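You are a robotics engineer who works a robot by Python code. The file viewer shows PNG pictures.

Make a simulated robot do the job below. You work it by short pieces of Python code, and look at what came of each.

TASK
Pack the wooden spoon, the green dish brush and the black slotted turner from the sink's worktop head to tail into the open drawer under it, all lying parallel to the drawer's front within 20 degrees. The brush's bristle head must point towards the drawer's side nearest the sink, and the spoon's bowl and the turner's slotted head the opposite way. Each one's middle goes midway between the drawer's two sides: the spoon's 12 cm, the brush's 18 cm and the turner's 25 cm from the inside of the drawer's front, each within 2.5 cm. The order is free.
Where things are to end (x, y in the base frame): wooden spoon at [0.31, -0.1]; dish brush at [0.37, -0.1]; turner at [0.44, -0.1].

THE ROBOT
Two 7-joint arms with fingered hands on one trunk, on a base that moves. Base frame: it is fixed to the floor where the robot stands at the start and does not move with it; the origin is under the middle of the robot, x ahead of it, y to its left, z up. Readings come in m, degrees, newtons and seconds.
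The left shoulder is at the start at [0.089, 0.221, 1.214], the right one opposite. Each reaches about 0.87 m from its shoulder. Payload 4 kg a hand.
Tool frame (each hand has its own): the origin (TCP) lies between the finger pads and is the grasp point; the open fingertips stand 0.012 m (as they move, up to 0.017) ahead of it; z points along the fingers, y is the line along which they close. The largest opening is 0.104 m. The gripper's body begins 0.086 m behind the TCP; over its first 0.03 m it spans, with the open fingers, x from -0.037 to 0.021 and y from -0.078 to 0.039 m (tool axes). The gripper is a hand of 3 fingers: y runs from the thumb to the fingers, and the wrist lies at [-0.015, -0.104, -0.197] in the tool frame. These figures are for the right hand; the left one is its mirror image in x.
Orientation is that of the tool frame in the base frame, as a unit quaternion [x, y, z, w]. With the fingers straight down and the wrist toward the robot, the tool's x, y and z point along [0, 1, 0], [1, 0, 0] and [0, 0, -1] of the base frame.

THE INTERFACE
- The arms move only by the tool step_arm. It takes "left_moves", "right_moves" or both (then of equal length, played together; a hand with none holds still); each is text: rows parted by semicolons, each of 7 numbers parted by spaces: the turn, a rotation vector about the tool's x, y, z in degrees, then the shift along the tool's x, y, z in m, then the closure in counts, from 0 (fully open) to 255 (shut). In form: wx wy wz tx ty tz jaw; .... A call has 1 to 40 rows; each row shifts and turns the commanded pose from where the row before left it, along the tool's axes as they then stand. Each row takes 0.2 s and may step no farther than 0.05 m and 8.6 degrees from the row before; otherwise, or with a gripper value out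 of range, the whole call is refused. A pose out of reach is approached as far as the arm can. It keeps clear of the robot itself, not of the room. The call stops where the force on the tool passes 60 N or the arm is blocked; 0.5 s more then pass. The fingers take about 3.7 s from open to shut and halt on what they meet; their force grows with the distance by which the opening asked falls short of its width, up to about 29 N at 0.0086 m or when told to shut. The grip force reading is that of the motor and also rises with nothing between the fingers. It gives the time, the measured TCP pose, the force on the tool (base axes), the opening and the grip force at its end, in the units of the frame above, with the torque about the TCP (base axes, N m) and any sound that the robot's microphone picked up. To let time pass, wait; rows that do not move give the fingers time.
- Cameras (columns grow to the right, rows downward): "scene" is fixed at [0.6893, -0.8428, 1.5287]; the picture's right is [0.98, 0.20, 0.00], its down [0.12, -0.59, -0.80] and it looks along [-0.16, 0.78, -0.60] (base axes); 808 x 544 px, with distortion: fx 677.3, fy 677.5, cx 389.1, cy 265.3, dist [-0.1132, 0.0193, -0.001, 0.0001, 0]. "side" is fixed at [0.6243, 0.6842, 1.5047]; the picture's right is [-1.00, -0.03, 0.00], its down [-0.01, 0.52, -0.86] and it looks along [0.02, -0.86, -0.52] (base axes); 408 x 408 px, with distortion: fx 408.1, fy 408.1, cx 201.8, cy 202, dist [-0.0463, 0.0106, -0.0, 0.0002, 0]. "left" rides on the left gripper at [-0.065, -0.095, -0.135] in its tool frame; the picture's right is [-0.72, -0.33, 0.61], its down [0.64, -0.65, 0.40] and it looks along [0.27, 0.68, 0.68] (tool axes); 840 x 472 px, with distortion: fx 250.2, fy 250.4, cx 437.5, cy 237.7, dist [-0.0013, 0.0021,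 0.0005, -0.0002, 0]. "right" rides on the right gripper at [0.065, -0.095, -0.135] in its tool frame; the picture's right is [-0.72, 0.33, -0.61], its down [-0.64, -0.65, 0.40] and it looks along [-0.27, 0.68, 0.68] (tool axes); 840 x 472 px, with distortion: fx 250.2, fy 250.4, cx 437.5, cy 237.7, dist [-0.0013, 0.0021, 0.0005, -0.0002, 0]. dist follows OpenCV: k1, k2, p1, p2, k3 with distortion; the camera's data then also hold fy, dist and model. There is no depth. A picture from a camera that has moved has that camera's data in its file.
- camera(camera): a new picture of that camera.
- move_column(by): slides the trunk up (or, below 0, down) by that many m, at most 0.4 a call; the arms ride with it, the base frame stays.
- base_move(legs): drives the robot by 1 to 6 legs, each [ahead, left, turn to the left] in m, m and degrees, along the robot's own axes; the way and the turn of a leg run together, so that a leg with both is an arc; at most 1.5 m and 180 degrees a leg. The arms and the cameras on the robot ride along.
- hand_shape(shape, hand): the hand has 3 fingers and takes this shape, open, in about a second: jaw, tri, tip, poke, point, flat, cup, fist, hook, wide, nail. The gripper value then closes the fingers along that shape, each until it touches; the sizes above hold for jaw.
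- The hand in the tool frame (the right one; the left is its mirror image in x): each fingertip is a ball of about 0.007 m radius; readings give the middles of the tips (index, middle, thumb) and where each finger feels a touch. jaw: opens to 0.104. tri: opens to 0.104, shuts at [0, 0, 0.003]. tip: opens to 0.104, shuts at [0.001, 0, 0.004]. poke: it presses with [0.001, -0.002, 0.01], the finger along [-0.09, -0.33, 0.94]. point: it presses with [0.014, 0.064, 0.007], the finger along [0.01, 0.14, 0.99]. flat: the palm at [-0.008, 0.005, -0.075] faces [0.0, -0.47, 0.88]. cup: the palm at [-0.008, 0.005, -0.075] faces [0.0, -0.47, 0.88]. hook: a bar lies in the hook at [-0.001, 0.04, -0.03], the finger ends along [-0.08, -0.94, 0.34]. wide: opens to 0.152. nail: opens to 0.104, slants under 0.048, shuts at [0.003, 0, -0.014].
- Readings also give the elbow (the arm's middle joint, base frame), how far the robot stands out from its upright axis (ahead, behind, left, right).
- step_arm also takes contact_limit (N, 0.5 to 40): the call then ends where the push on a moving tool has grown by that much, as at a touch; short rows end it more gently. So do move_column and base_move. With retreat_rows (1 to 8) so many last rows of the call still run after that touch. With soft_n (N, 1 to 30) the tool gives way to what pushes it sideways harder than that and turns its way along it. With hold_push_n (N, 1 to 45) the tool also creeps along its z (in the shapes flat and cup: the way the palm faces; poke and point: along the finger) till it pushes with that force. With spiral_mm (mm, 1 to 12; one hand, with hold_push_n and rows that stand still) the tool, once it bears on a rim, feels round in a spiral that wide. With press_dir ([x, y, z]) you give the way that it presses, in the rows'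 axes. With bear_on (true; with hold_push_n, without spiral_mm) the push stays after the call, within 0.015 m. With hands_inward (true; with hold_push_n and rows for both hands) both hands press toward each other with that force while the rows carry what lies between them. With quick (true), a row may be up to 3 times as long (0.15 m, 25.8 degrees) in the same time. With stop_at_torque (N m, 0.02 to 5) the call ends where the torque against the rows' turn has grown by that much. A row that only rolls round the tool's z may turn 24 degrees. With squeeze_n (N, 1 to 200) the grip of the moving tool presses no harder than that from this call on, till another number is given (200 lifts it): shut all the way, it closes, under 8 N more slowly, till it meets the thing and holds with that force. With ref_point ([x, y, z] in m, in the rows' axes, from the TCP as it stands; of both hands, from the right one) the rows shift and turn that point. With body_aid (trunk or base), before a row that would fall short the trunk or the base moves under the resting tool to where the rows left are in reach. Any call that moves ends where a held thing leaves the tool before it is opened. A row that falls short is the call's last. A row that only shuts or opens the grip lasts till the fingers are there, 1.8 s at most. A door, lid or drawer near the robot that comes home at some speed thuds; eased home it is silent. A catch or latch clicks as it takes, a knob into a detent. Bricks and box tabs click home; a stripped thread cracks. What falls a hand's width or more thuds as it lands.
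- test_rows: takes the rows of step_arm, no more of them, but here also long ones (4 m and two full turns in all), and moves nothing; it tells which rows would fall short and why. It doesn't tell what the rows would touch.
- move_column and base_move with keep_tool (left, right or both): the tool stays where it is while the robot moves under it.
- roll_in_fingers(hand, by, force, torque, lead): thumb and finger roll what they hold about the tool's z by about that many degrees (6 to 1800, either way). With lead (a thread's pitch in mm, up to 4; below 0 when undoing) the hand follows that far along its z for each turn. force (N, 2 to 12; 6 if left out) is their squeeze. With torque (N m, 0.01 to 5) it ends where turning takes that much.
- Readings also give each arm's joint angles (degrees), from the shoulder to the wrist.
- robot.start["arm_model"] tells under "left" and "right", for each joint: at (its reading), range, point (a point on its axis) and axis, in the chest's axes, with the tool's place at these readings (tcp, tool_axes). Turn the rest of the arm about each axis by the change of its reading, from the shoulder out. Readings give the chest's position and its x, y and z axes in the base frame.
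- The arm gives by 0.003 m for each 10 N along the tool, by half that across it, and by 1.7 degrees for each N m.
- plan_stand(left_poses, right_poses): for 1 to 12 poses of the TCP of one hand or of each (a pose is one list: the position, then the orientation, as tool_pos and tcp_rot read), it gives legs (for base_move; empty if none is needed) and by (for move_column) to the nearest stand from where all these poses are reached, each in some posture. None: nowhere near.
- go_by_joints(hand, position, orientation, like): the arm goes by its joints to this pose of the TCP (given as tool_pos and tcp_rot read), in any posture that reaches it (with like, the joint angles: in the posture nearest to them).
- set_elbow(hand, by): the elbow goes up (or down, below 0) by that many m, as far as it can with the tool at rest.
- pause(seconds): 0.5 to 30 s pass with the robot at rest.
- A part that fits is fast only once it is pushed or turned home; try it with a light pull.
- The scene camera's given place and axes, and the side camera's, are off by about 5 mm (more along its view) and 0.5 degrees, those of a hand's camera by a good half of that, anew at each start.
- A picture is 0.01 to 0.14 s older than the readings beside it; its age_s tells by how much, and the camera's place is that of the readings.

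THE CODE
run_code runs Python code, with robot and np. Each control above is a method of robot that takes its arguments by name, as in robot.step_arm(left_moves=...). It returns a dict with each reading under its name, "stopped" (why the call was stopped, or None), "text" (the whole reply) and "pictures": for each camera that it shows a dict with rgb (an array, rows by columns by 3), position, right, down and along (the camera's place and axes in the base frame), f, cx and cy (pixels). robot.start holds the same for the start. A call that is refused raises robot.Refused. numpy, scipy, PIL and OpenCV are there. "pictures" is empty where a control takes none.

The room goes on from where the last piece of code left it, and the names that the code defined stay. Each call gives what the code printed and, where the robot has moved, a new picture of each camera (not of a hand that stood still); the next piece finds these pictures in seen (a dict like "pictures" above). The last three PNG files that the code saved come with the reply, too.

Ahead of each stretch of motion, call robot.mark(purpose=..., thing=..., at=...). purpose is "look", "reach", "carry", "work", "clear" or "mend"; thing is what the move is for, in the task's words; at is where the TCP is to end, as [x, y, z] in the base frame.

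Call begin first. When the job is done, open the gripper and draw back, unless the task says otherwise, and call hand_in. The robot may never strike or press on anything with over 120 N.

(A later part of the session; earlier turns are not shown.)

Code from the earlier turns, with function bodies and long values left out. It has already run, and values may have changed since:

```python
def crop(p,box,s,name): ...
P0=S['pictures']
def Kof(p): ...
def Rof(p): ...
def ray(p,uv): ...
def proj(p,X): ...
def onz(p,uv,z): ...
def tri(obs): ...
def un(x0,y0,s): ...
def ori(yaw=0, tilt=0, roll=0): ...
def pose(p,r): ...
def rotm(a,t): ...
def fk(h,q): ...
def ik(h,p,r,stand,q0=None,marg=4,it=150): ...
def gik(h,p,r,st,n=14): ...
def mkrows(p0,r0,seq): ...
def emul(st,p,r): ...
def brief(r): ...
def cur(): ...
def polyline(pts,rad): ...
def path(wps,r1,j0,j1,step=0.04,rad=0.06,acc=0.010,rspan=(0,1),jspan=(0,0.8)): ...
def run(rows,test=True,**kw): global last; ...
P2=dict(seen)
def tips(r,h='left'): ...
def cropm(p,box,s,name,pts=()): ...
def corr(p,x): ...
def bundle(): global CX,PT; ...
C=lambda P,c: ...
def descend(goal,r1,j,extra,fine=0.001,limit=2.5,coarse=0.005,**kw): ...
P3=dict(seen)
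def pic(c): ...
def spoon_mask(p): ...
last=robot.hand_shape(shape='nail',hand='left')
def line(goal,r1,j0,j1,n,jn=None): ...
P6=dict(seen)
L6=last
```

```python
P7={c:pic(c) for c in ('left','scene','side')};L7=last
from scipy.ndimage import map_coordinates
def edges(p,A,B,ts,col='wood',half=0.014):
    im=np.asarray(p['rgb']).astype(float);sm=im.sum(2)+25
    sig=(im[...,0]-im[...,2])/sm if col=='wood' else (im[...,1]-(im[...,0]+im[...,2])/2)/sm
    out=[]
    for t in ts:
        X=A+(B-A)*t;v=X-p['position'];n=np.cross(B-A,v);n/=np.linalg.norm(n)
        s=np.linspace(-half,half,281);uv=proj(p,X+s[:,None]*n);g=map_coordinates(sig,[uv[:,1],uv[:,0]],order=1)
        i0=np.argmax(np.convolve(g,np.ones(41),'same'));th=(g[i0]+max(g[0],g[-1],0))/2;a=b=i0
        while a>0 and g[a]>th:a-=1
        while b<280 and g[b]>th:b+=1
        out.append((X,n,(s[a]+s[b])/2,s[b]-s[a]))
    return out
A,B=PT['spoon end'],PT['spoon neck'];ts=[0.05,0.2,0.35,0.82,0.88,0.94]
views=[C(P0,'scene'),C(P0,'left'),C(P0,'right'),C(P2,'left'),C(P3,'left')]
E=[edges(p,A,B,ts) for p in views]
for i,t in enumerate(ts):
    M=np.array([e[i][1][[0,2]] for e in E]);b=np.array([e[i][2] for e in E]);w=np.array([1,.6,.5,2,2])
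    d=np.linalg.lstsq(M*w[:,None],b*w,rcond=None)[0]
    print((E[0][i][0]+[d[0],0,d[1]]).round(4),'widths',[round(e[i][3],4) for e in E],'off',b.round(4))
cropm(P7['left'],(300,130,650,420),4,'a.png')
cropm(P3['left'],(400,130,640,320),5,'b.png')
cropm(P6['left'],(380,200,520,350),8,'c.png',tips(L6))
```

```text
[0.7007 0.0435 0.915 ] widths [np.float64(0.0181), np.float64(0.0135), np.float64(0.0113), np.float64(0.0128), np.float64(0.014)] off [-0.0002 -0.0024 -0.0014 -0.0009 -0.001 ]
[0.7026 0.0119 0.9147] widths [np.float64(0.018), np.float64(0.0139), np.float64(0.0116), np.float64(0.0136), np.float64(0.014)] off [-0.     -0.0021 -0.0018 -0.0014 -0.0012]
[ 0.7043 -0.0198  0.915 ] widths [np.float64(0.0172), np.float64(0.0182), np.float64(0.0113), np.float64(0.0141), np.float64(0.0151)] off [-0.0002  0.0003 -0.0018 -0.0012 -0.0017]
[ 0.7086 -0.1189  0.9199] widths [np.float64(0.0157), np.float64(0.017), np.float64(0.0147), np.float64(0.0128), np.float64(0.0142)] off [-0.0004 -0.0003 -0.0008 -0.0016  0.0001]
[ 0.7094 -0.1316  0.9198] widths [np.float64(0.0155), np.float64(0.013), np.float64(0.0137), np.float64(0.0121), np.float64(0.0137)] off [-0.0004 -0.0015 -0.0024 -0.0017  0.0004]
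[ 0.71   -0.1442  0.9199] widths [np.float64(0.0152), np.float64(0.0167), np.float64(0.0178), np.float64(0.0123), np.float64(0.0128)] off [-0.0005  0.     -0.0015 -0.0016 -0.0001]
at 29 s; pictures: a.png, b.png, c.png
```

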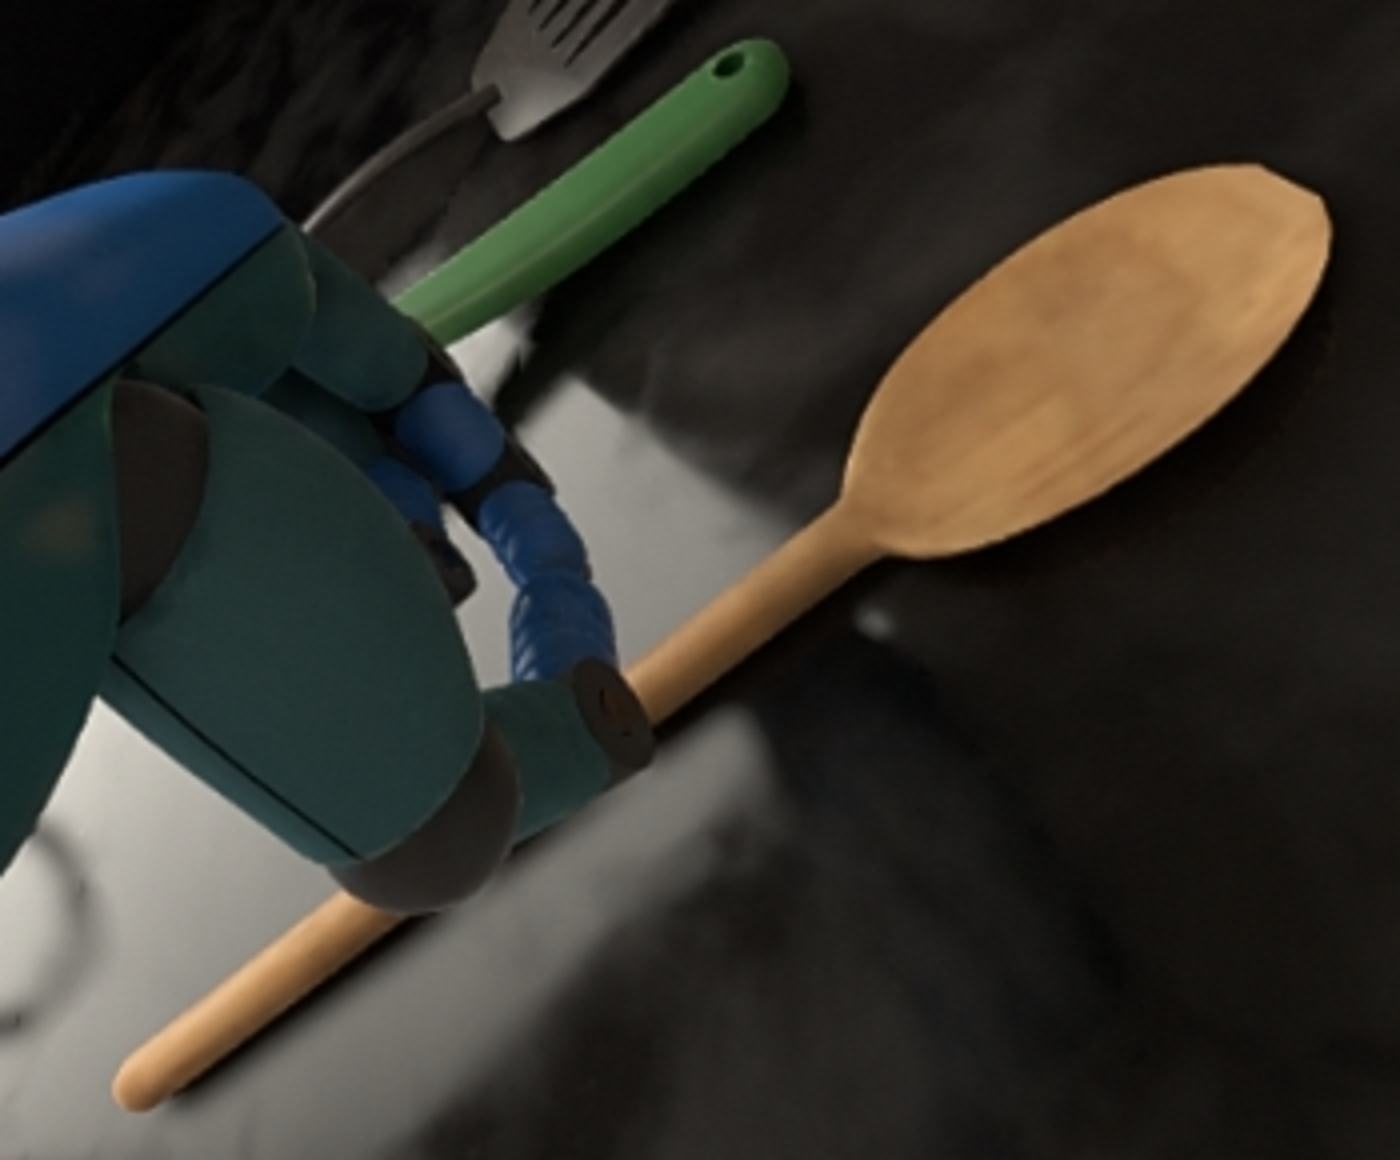

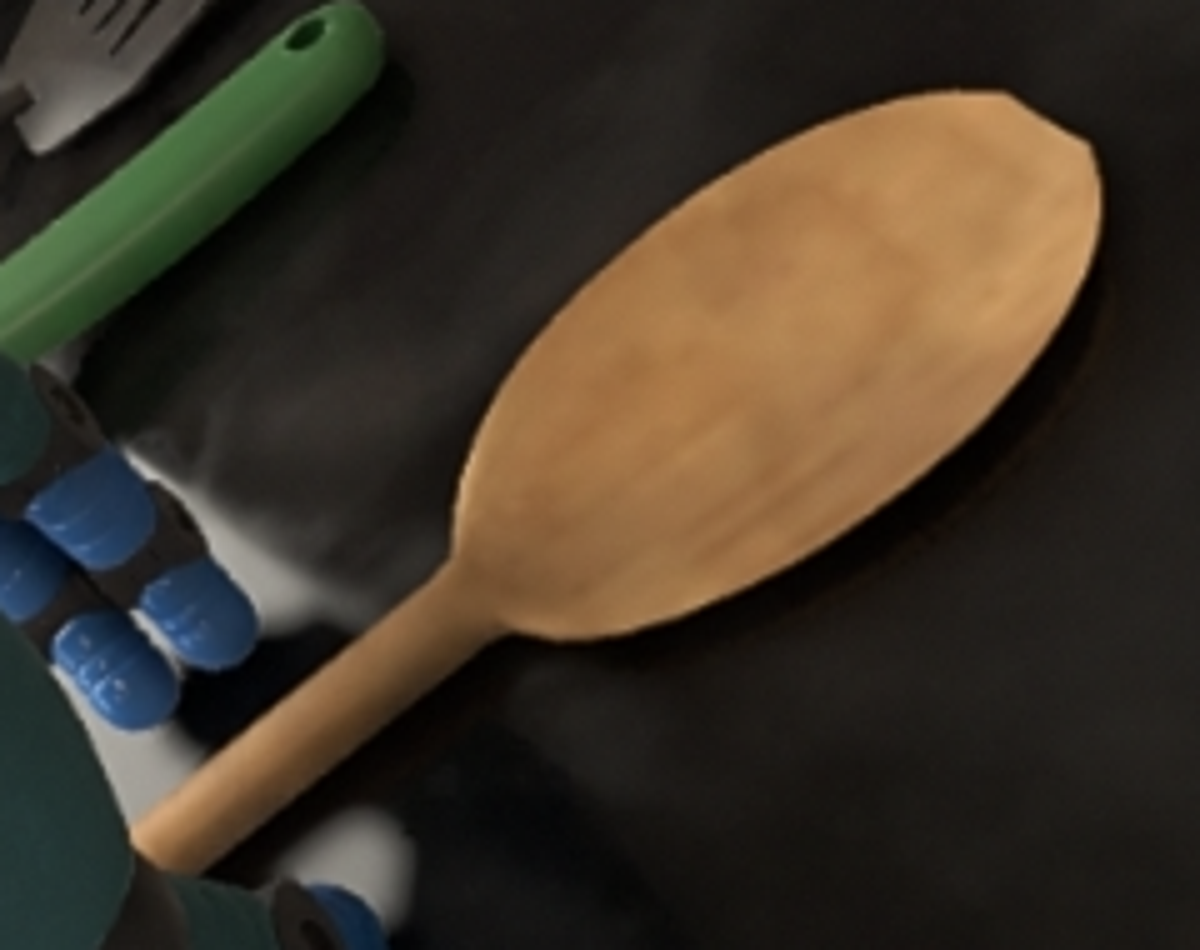

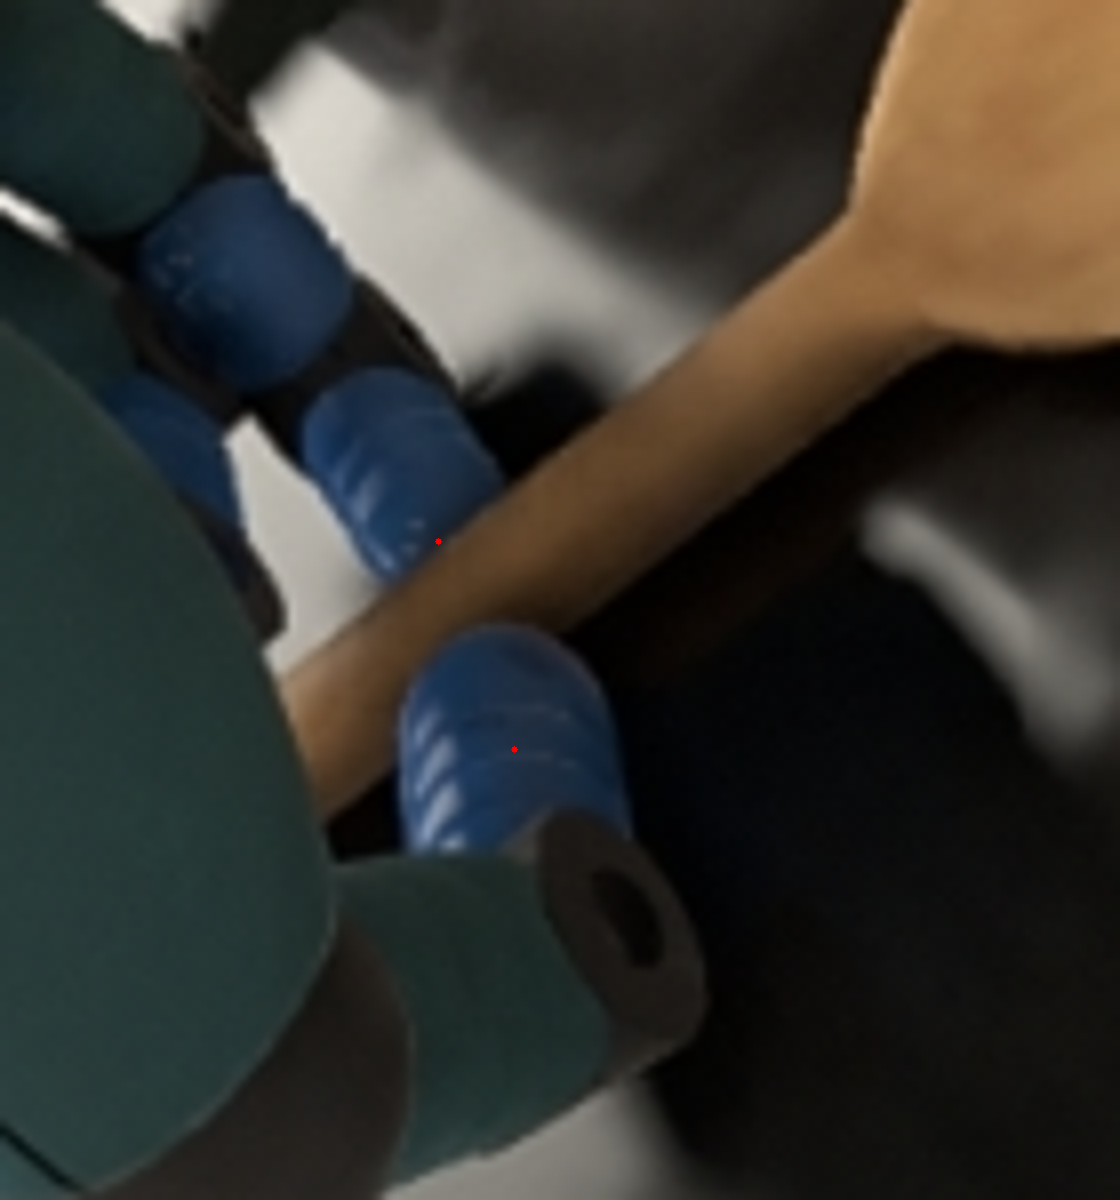

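```python
u=un(300,130,4);cl=C(P7,'left')
e=onz(cl,u(143,1083),0.9165);nk=onz(cl,u(862,528),0.919);tp=onz(cl,u(1291,181),0.922);yaw=np.degrees(np.arctan2(nk[0]-e[0],e[1]-nk[1]));print(e,nk,tp,yaw)
ax=(e-nk)/np.linalg.norm(e-nk);g=nk+ax*0.030;print(g)
robot.mark(purpose='mend',thing='wooden spoon',at=[float(g[0]),float(g[1]),0.922])
last=robot.hand_shape(shape='jaw',hand='left');brief(last)
run(line([g[0]+0.0015,g[1],0.926],ori(yaw),0,185,11,10))
cropm(pic('left'),(280,100,650,440),3,'a.png')
cropm(pic('scene'),(470,195,620,375),6,'b.png')
```

```text
[0.69109285 0.05564538 0.9165    ] [ 0.70942736 -0.15444426  0.919     ] [ 0.71778988 -0.23811499  0.922     ] 4.987562383049247
[ 0.70681935 -0.12455995  0.91864439]
{'stopped': None, 't': 29.4, 'left_tool_pos': [0.7107, -0.11, 0.9433], 'left_tcp_rot': [0.674, 0.739, -0.001, 0.0], 'left_ft_force': [-0.9, 1.2, 0.1], 'left_ft_torque': [0.01, -0.01, 0.0], 'left_opening': 0.0927, 'left_finger_force': 0.1, 'left_fingertips': [[-0.0058, 0.0527, 0.0043], [0.0096, 0.0496, 0.0045], [-0.0014, -0.0563, 0.0029]], 'left_joint angles': [31.1, 67.4, -45.5, 93.6, 33.4, -73.8, 89.9], 'left_elbow': [0.4957, 0.1888, 1.2238], 'robot x, y, heading': [-0.0118, 0.0033, -46.5], 'chest position': [-0.011, -0.0008, 1.3205]}
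{}
{'stopped': None, 't': 32.1, 'left_tool_pos': [0.7095, -0.126, 0.9266], 'left_tcp_rot': [0.677, 0.736, -0.001, -0.001], 'left_ft_force': [0.3, 0.5, 0.4], 'left_ft_torque': [0.0, -0.04, 0.01], 'left_opening': 0.0287, 'left_finger_force': 0.0, 'left_fingertips': [[-0.0053, 0.0213, 0.0034], [0.0112, 0.0211, 0.0038], [0.0011, -0.0229, 0.003]], 'left_joint angles': [32.0, 63.9, -46.6, 90.5, 31.4, -73.2, 89.7], 'left_elbow': [0.4925, 0.1752, 1.2072], 'robot x, y, heading': [-0.0118, 0.0033, -46.5], 'chest position': [-0.011, -0.0009, 1.3205]}
{"left joints allow a turn about the tool's z of": [60.0, -100.0]}
at 32 s; pictures: scene, left, side, a.png, b.png
```

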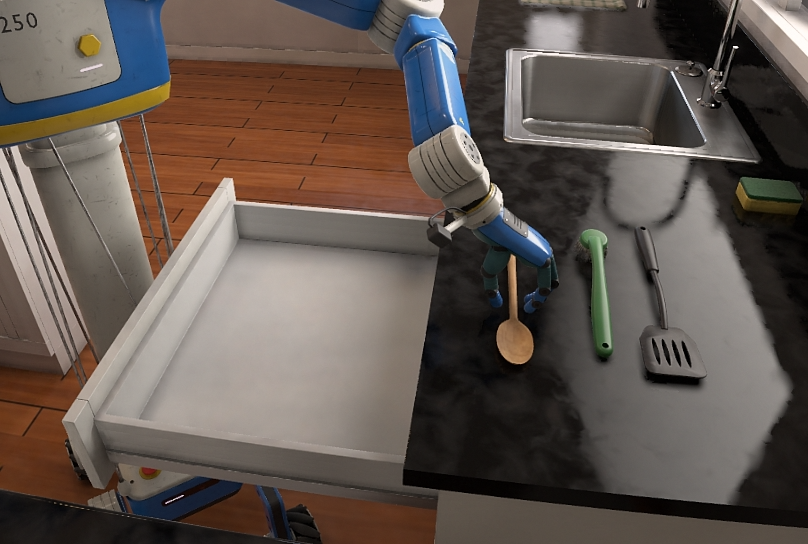

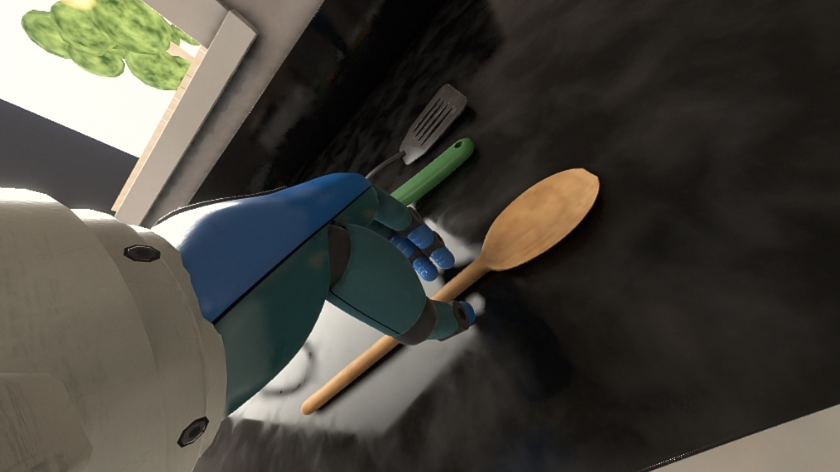

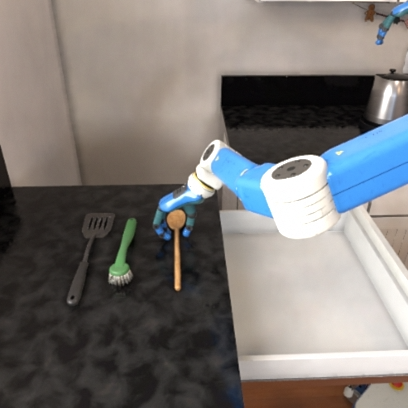

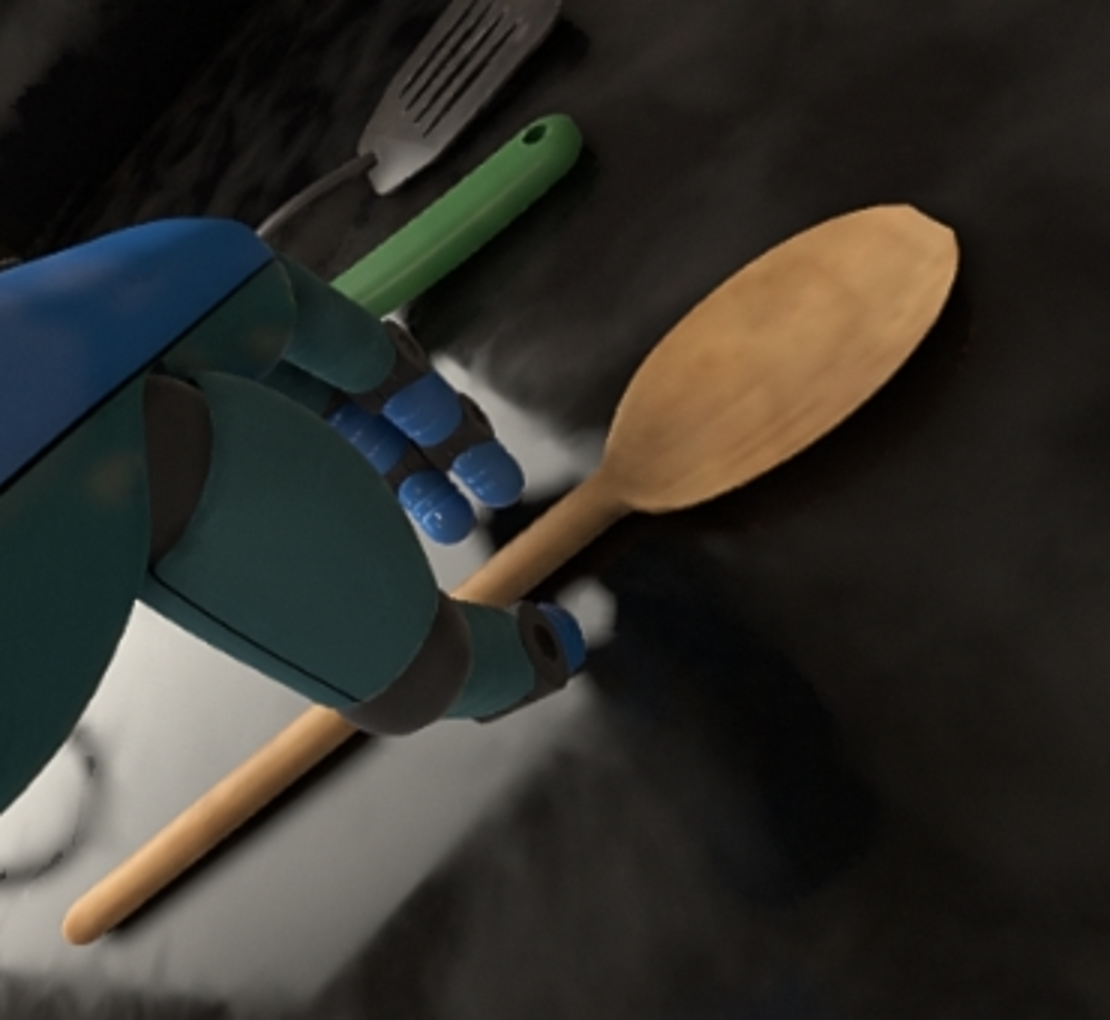

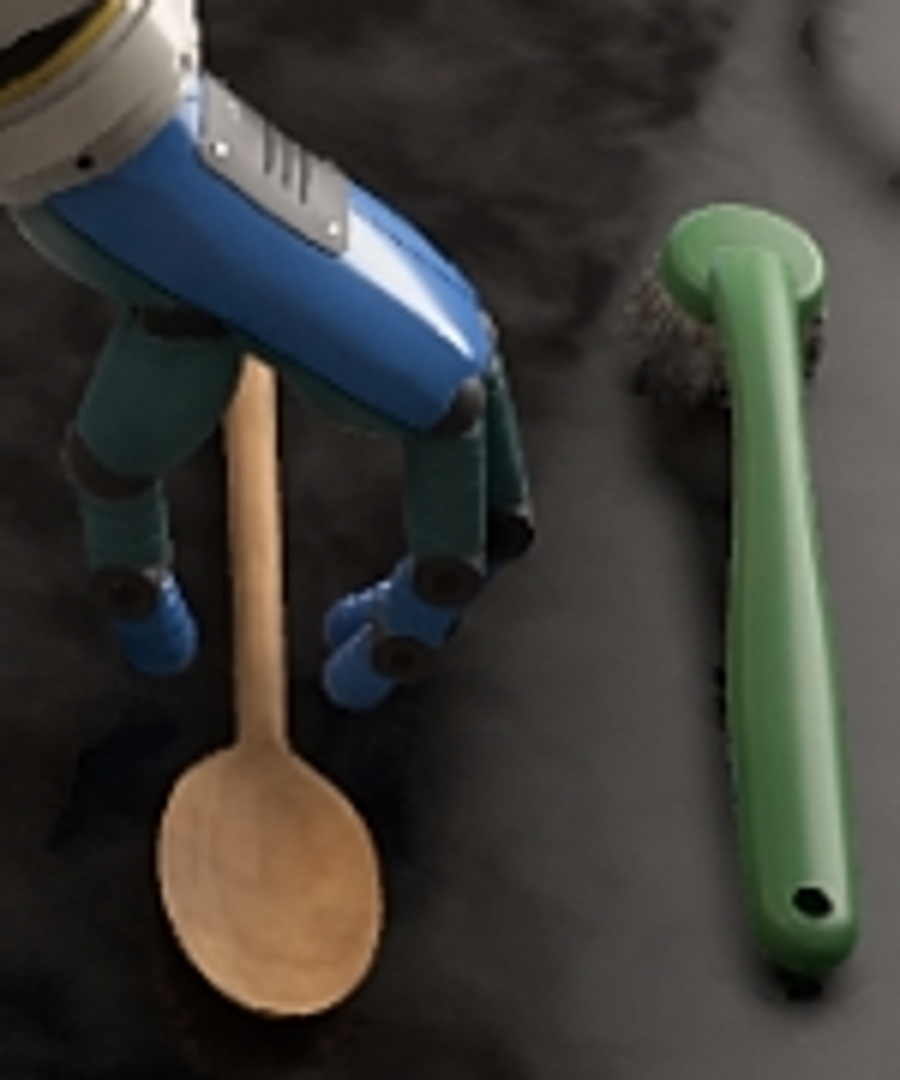

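```python
run('0 0 0 0 0 0.0025 190; 0 0 0 0 0 0.0019 195; 0 0 0 0 0 0 255; 0 0 0 0 0 0 255',test=False,squeeze_n=3)
cropm(pic('left'),(280,100,650,440),3,'a.png')
cropm(pic('scene'),(470,195,620,375),6,'b.png')
```

```text
{'stopped': None, 't': 34.4, 'left_tool_pos': [0.7077, -0.1246, 0.9228], 'left_tcp_rot': [0.677, 0.736, -0.001, 0.0], 'left_ft_force': [-0.2, 0.0, 1.2], 'left_ft_torque': [0.0, -0.03, -0.03], 'left_opening': 0.0053, 'left_finger_force': 3.4, 'left_fingertips': [[-0.0058, 0.0079, 0.0053], [0.0118, 0.009, 0.0038], [0.0009, -0.0133, 0.0025]], 'left_joint angles': [31.7, 63.6, -46.8, 90.3, 30.9, -73.0, 90.0], 'left_elbow': [0.4942, 0.1742, 1.2073], 'robot x, y, heading': [-0.0118, 0.0033, -46.5], 'chest position': [-0.0115, -0.0006, 1.3206]}
{'left_mean force': [0.66, 0.15, 1.68], 'left_touch': [[-0.0077, 0.0048, 0.008], [0.0112, 0.0029, 0.0041], [0.0004, -0.0076, 0.0043]], 'right_mean force': [0.13, -0.01, -0.2], "left joints allow a turn about the tool's z of": [60.0, -100.0]}
at 34 s; pictures: scene, left, side, a.png, b.png
```

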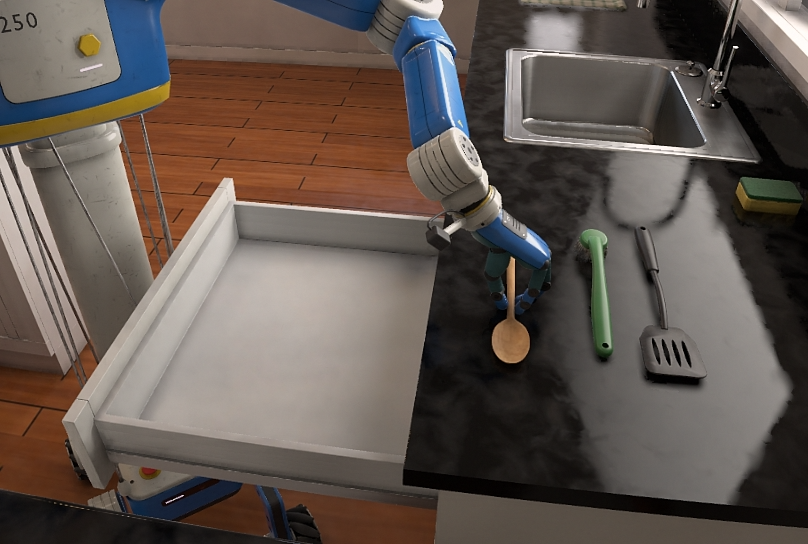

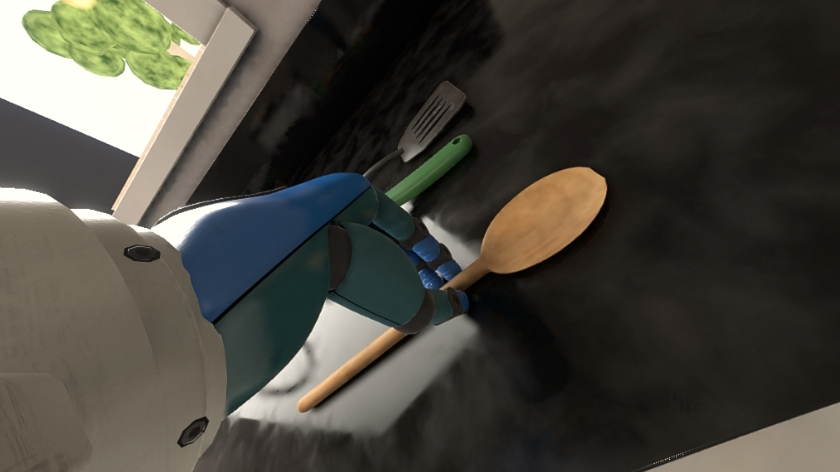

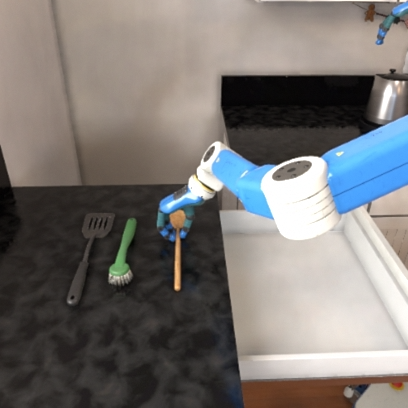

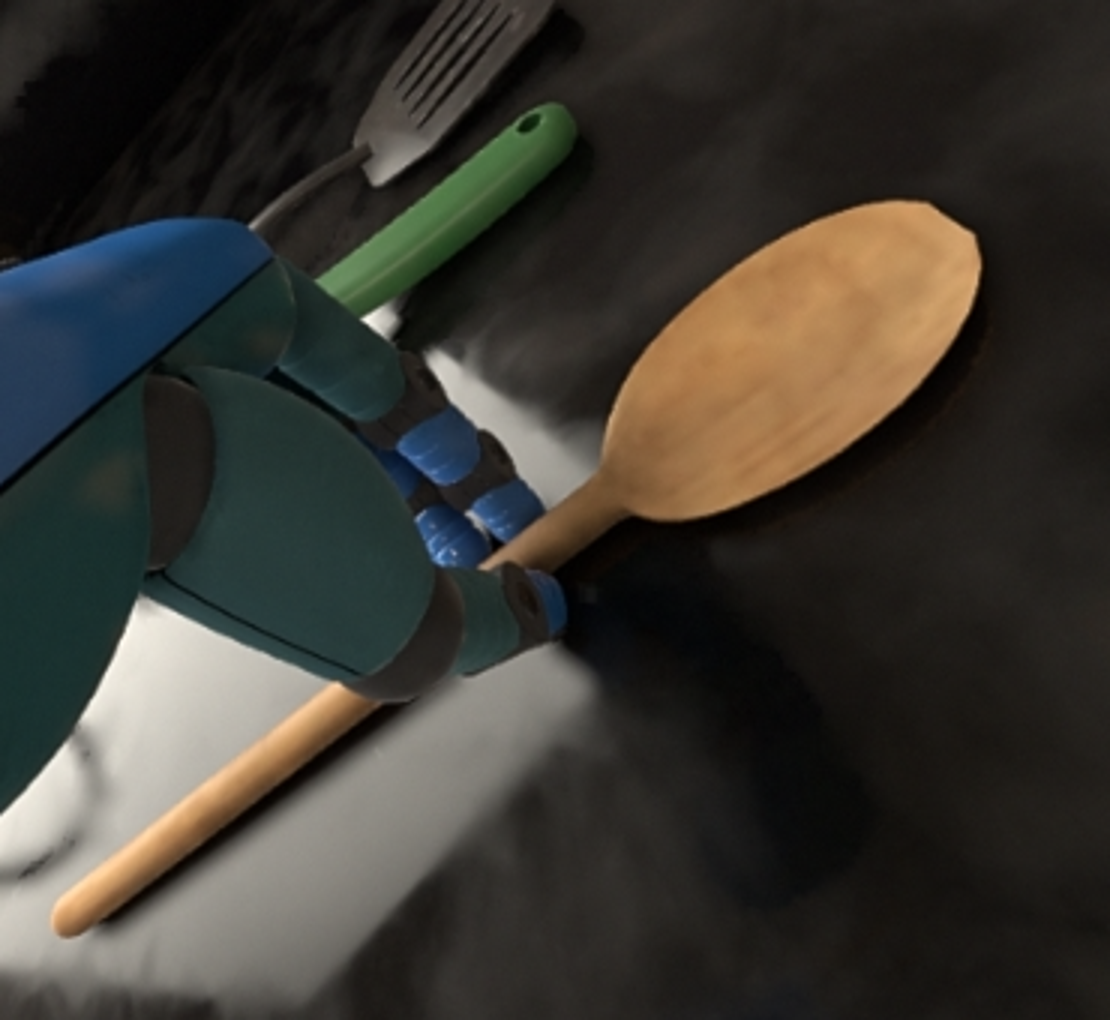

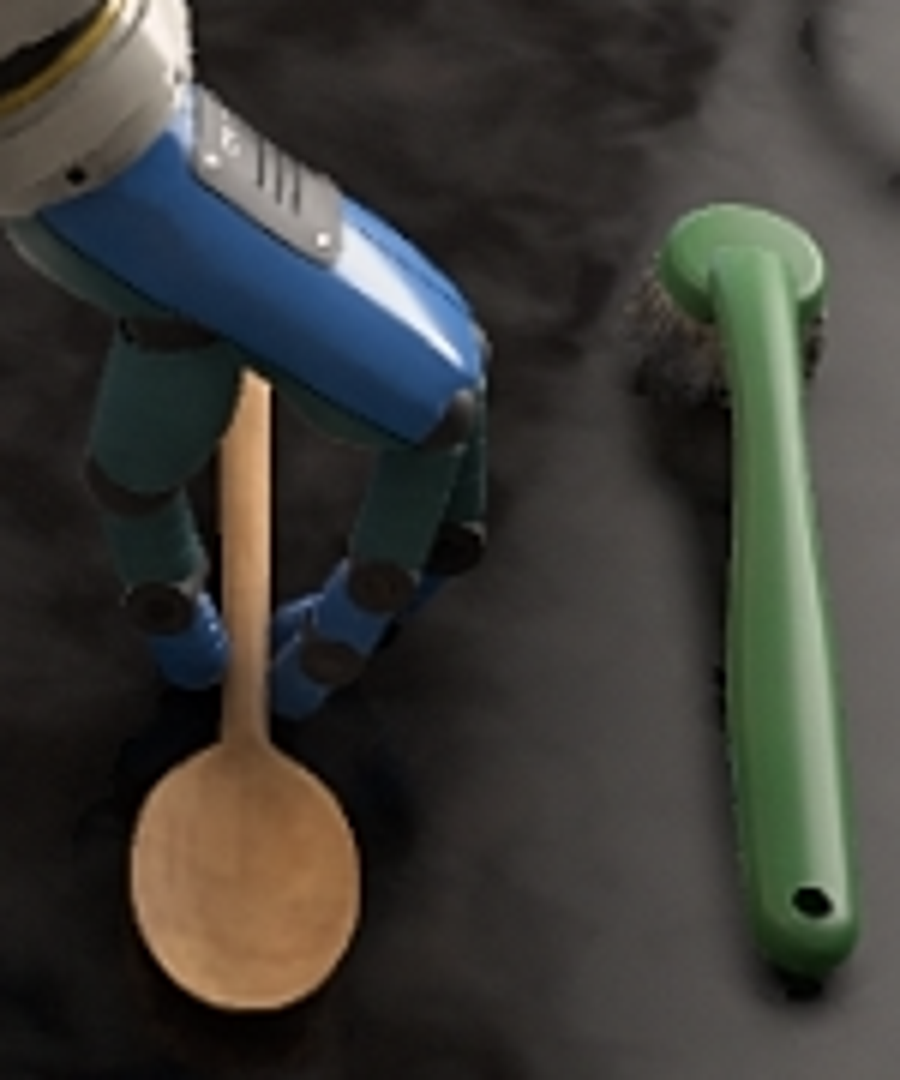

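```python
P8=dict(seen);L8=last
robot.mark(purpose='carry',thing='wooden spoon',at=[0.316,-0.137,0.78])
run('0 0 0 0 0 -0.003 255; 0 0 0 0 0 -0.004 255; 0 0 0 0 0 -0.004 255',test=False)
cropm(pic('left'),(280,100,650,440),3,'a.png')
cropm(pic('scene'),(470,195,620,375),6,'b.png')
```

```text
{'stopped': None, 't': 35.4, 'left_tool_pos': [0.7091, -0.1237, 0.9321], 'left_tcp_rot': [0.677, 0.736, -0.001, -0.001], 'left_ft_force': [0.7, 0.0, -0.5], 'left_ft_torque': [-0.01, 0.0, -0.01], 'left_opening': 0.005, 'left_finger_force': 2.8, 'left_fingertips': [[-0.0058, 0.0079, 0.0053], [0.0118, 0.009, 0.0038], [0.0009, -0.0133, 0.0025]], 'left_joint angles': [32.0, 64.4, -46.1, 91.2, 31.9, -73.9, 89.4], 'left_elbow': [0.4953, 0.1757, 1.2096], 'robot x, y, heading': [-0.0118, 0.0033, -46.5], 'chest position': [-0.0111, -0.0008, 1.3205]}
{'left_touch': [[-0.006, 0.0024, 0.0056], [0.0109, 0.0029, 0.0039], [0.0003, -0.0074, 0.0039]], "left joints allow a turn about the tool's z of": [60.0, -100.0]}
at 35 s; pictures: scene, left, side, a.png, b.png
```

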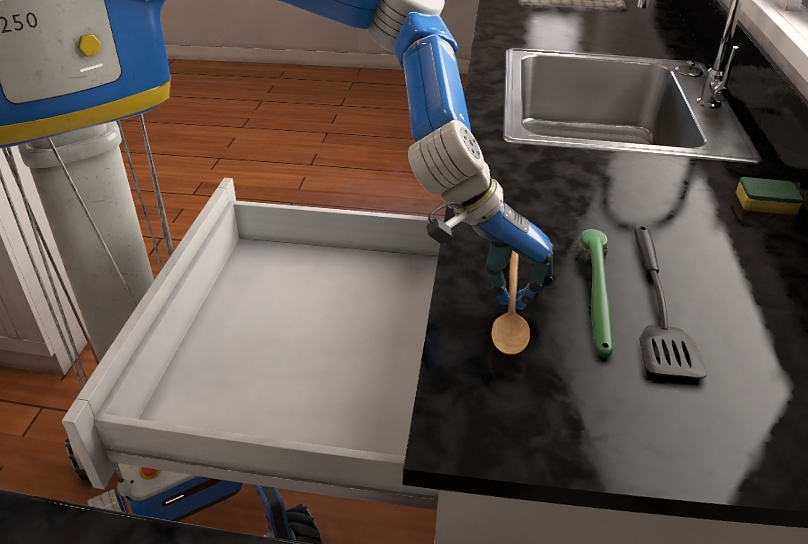

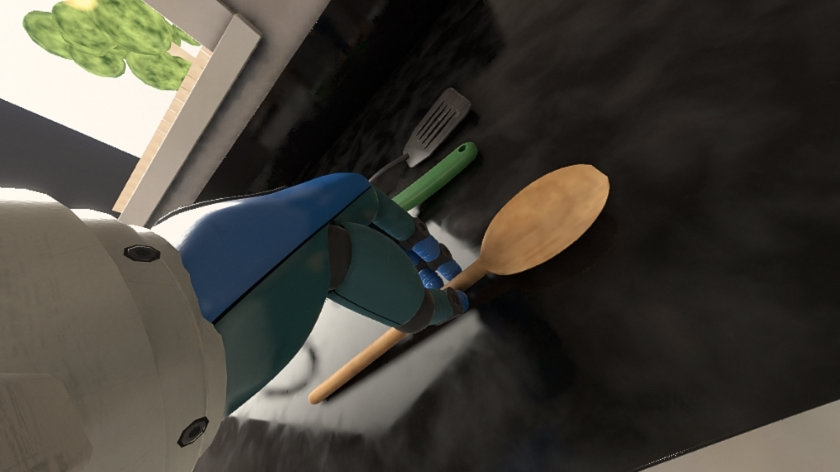

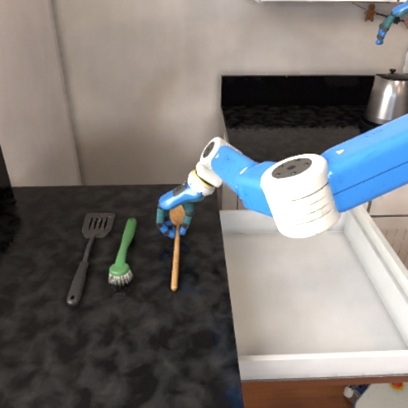

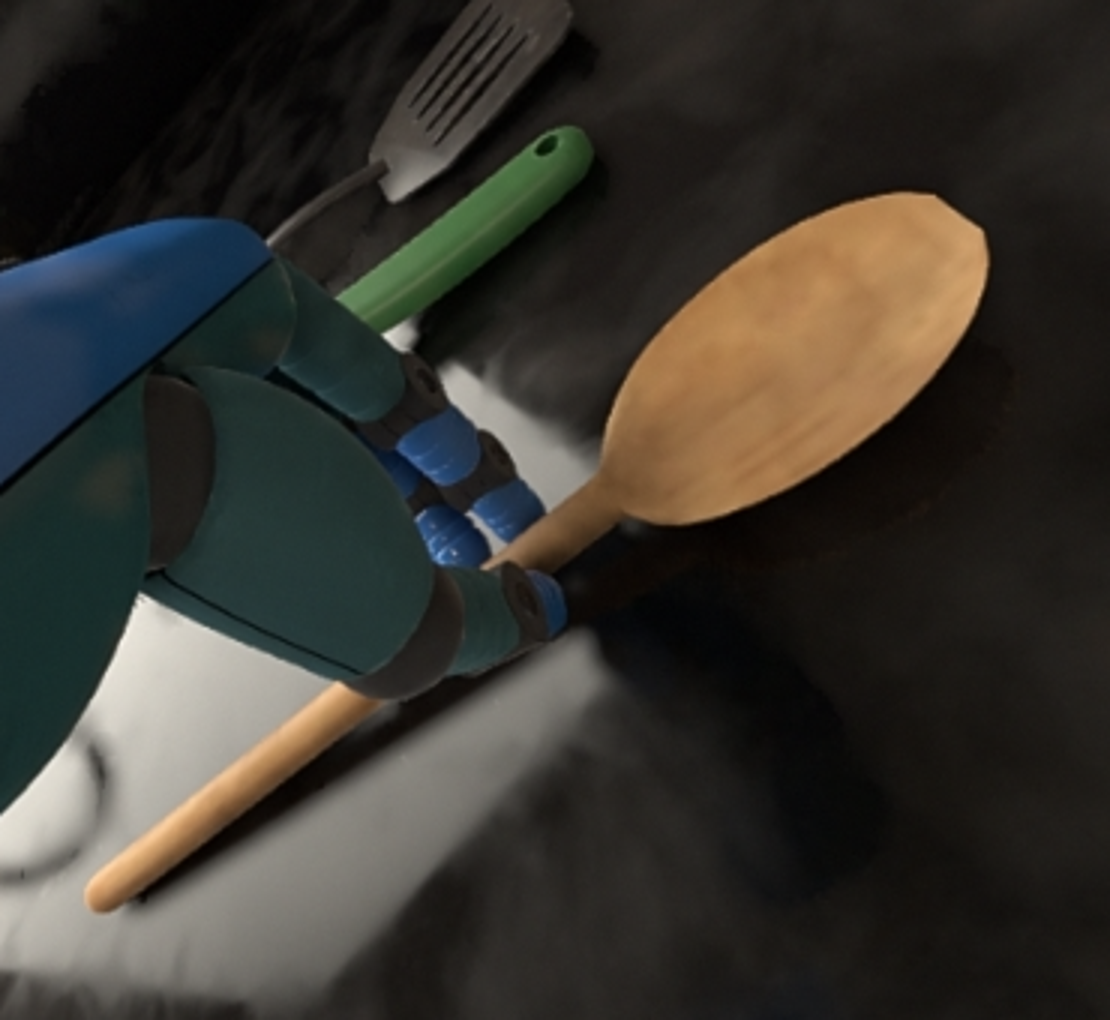

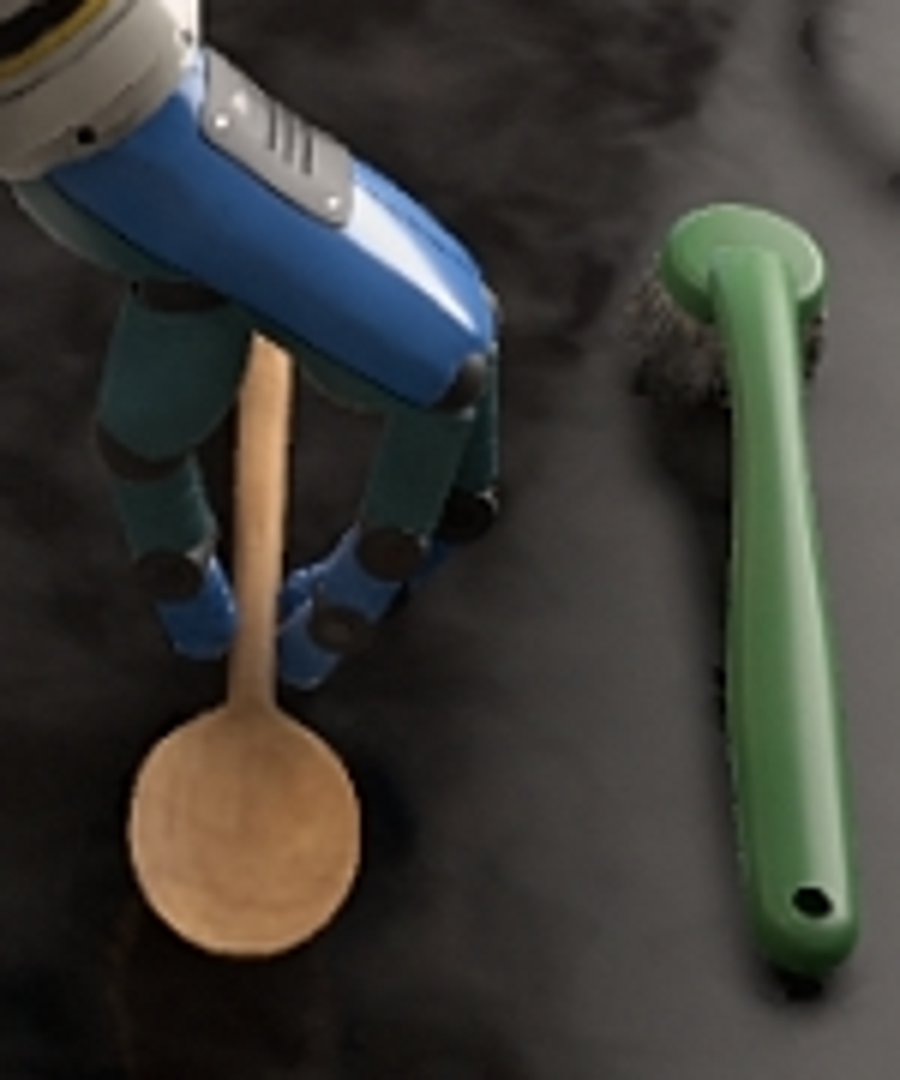

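```python
P9=dict(seen);L9=last
run('0 0 0 0 0 -0.005 255; 0 0 0 0 0 -0.008 255; 0 0 0 0 0 -0.006 255',test=False)
cropm(pic('left'),(280,100,650,440),3,'a.png')
cropm(pic('scene'),(470,195,620,375),6,'b.png')
```

```text
{'stopped': None, 't': 36.4, 'left_tool_pos': [0.7091, -0.124, 0.9523], 'left_tcp_rot': [0.677, 0.736, -0.001, -0.001], 'left_ft_force': [-0.6, -0.9, -0.7], 'left_ft_torque': [0.02, 0.0, 0.0], 'left_opening': 0.005, 'left_finger_force': 2.9, 'left_fingertips': [[-0.0058, 0.0079, 0.0053], [0.0118, 0.009, 0.0038], [-0.0008, -0.0138, 0.0032]], 'left_joint angles': [32.4, 66.2, -44.8, 93.5, 33.5, -75.7, 88.8], 'left_elbow': [0.497, 0.1784, 1.2188], 'robot x, y, heading': [-0.0118, 0.0033, -46.5], 'chest position': [-0.011, -0.0009, 1.3205]}
{'left_touch': [[-0.0057, 0.0019, 0.005], [0.0112, 0.0033, 0.0071], [-0.0015, -0.0082, 0.0052]], "left joints allow a turn about the tool's z of": [60.0, -110.0]}
at 36 s; pictures: scene, left, side, a.png, b.png
```

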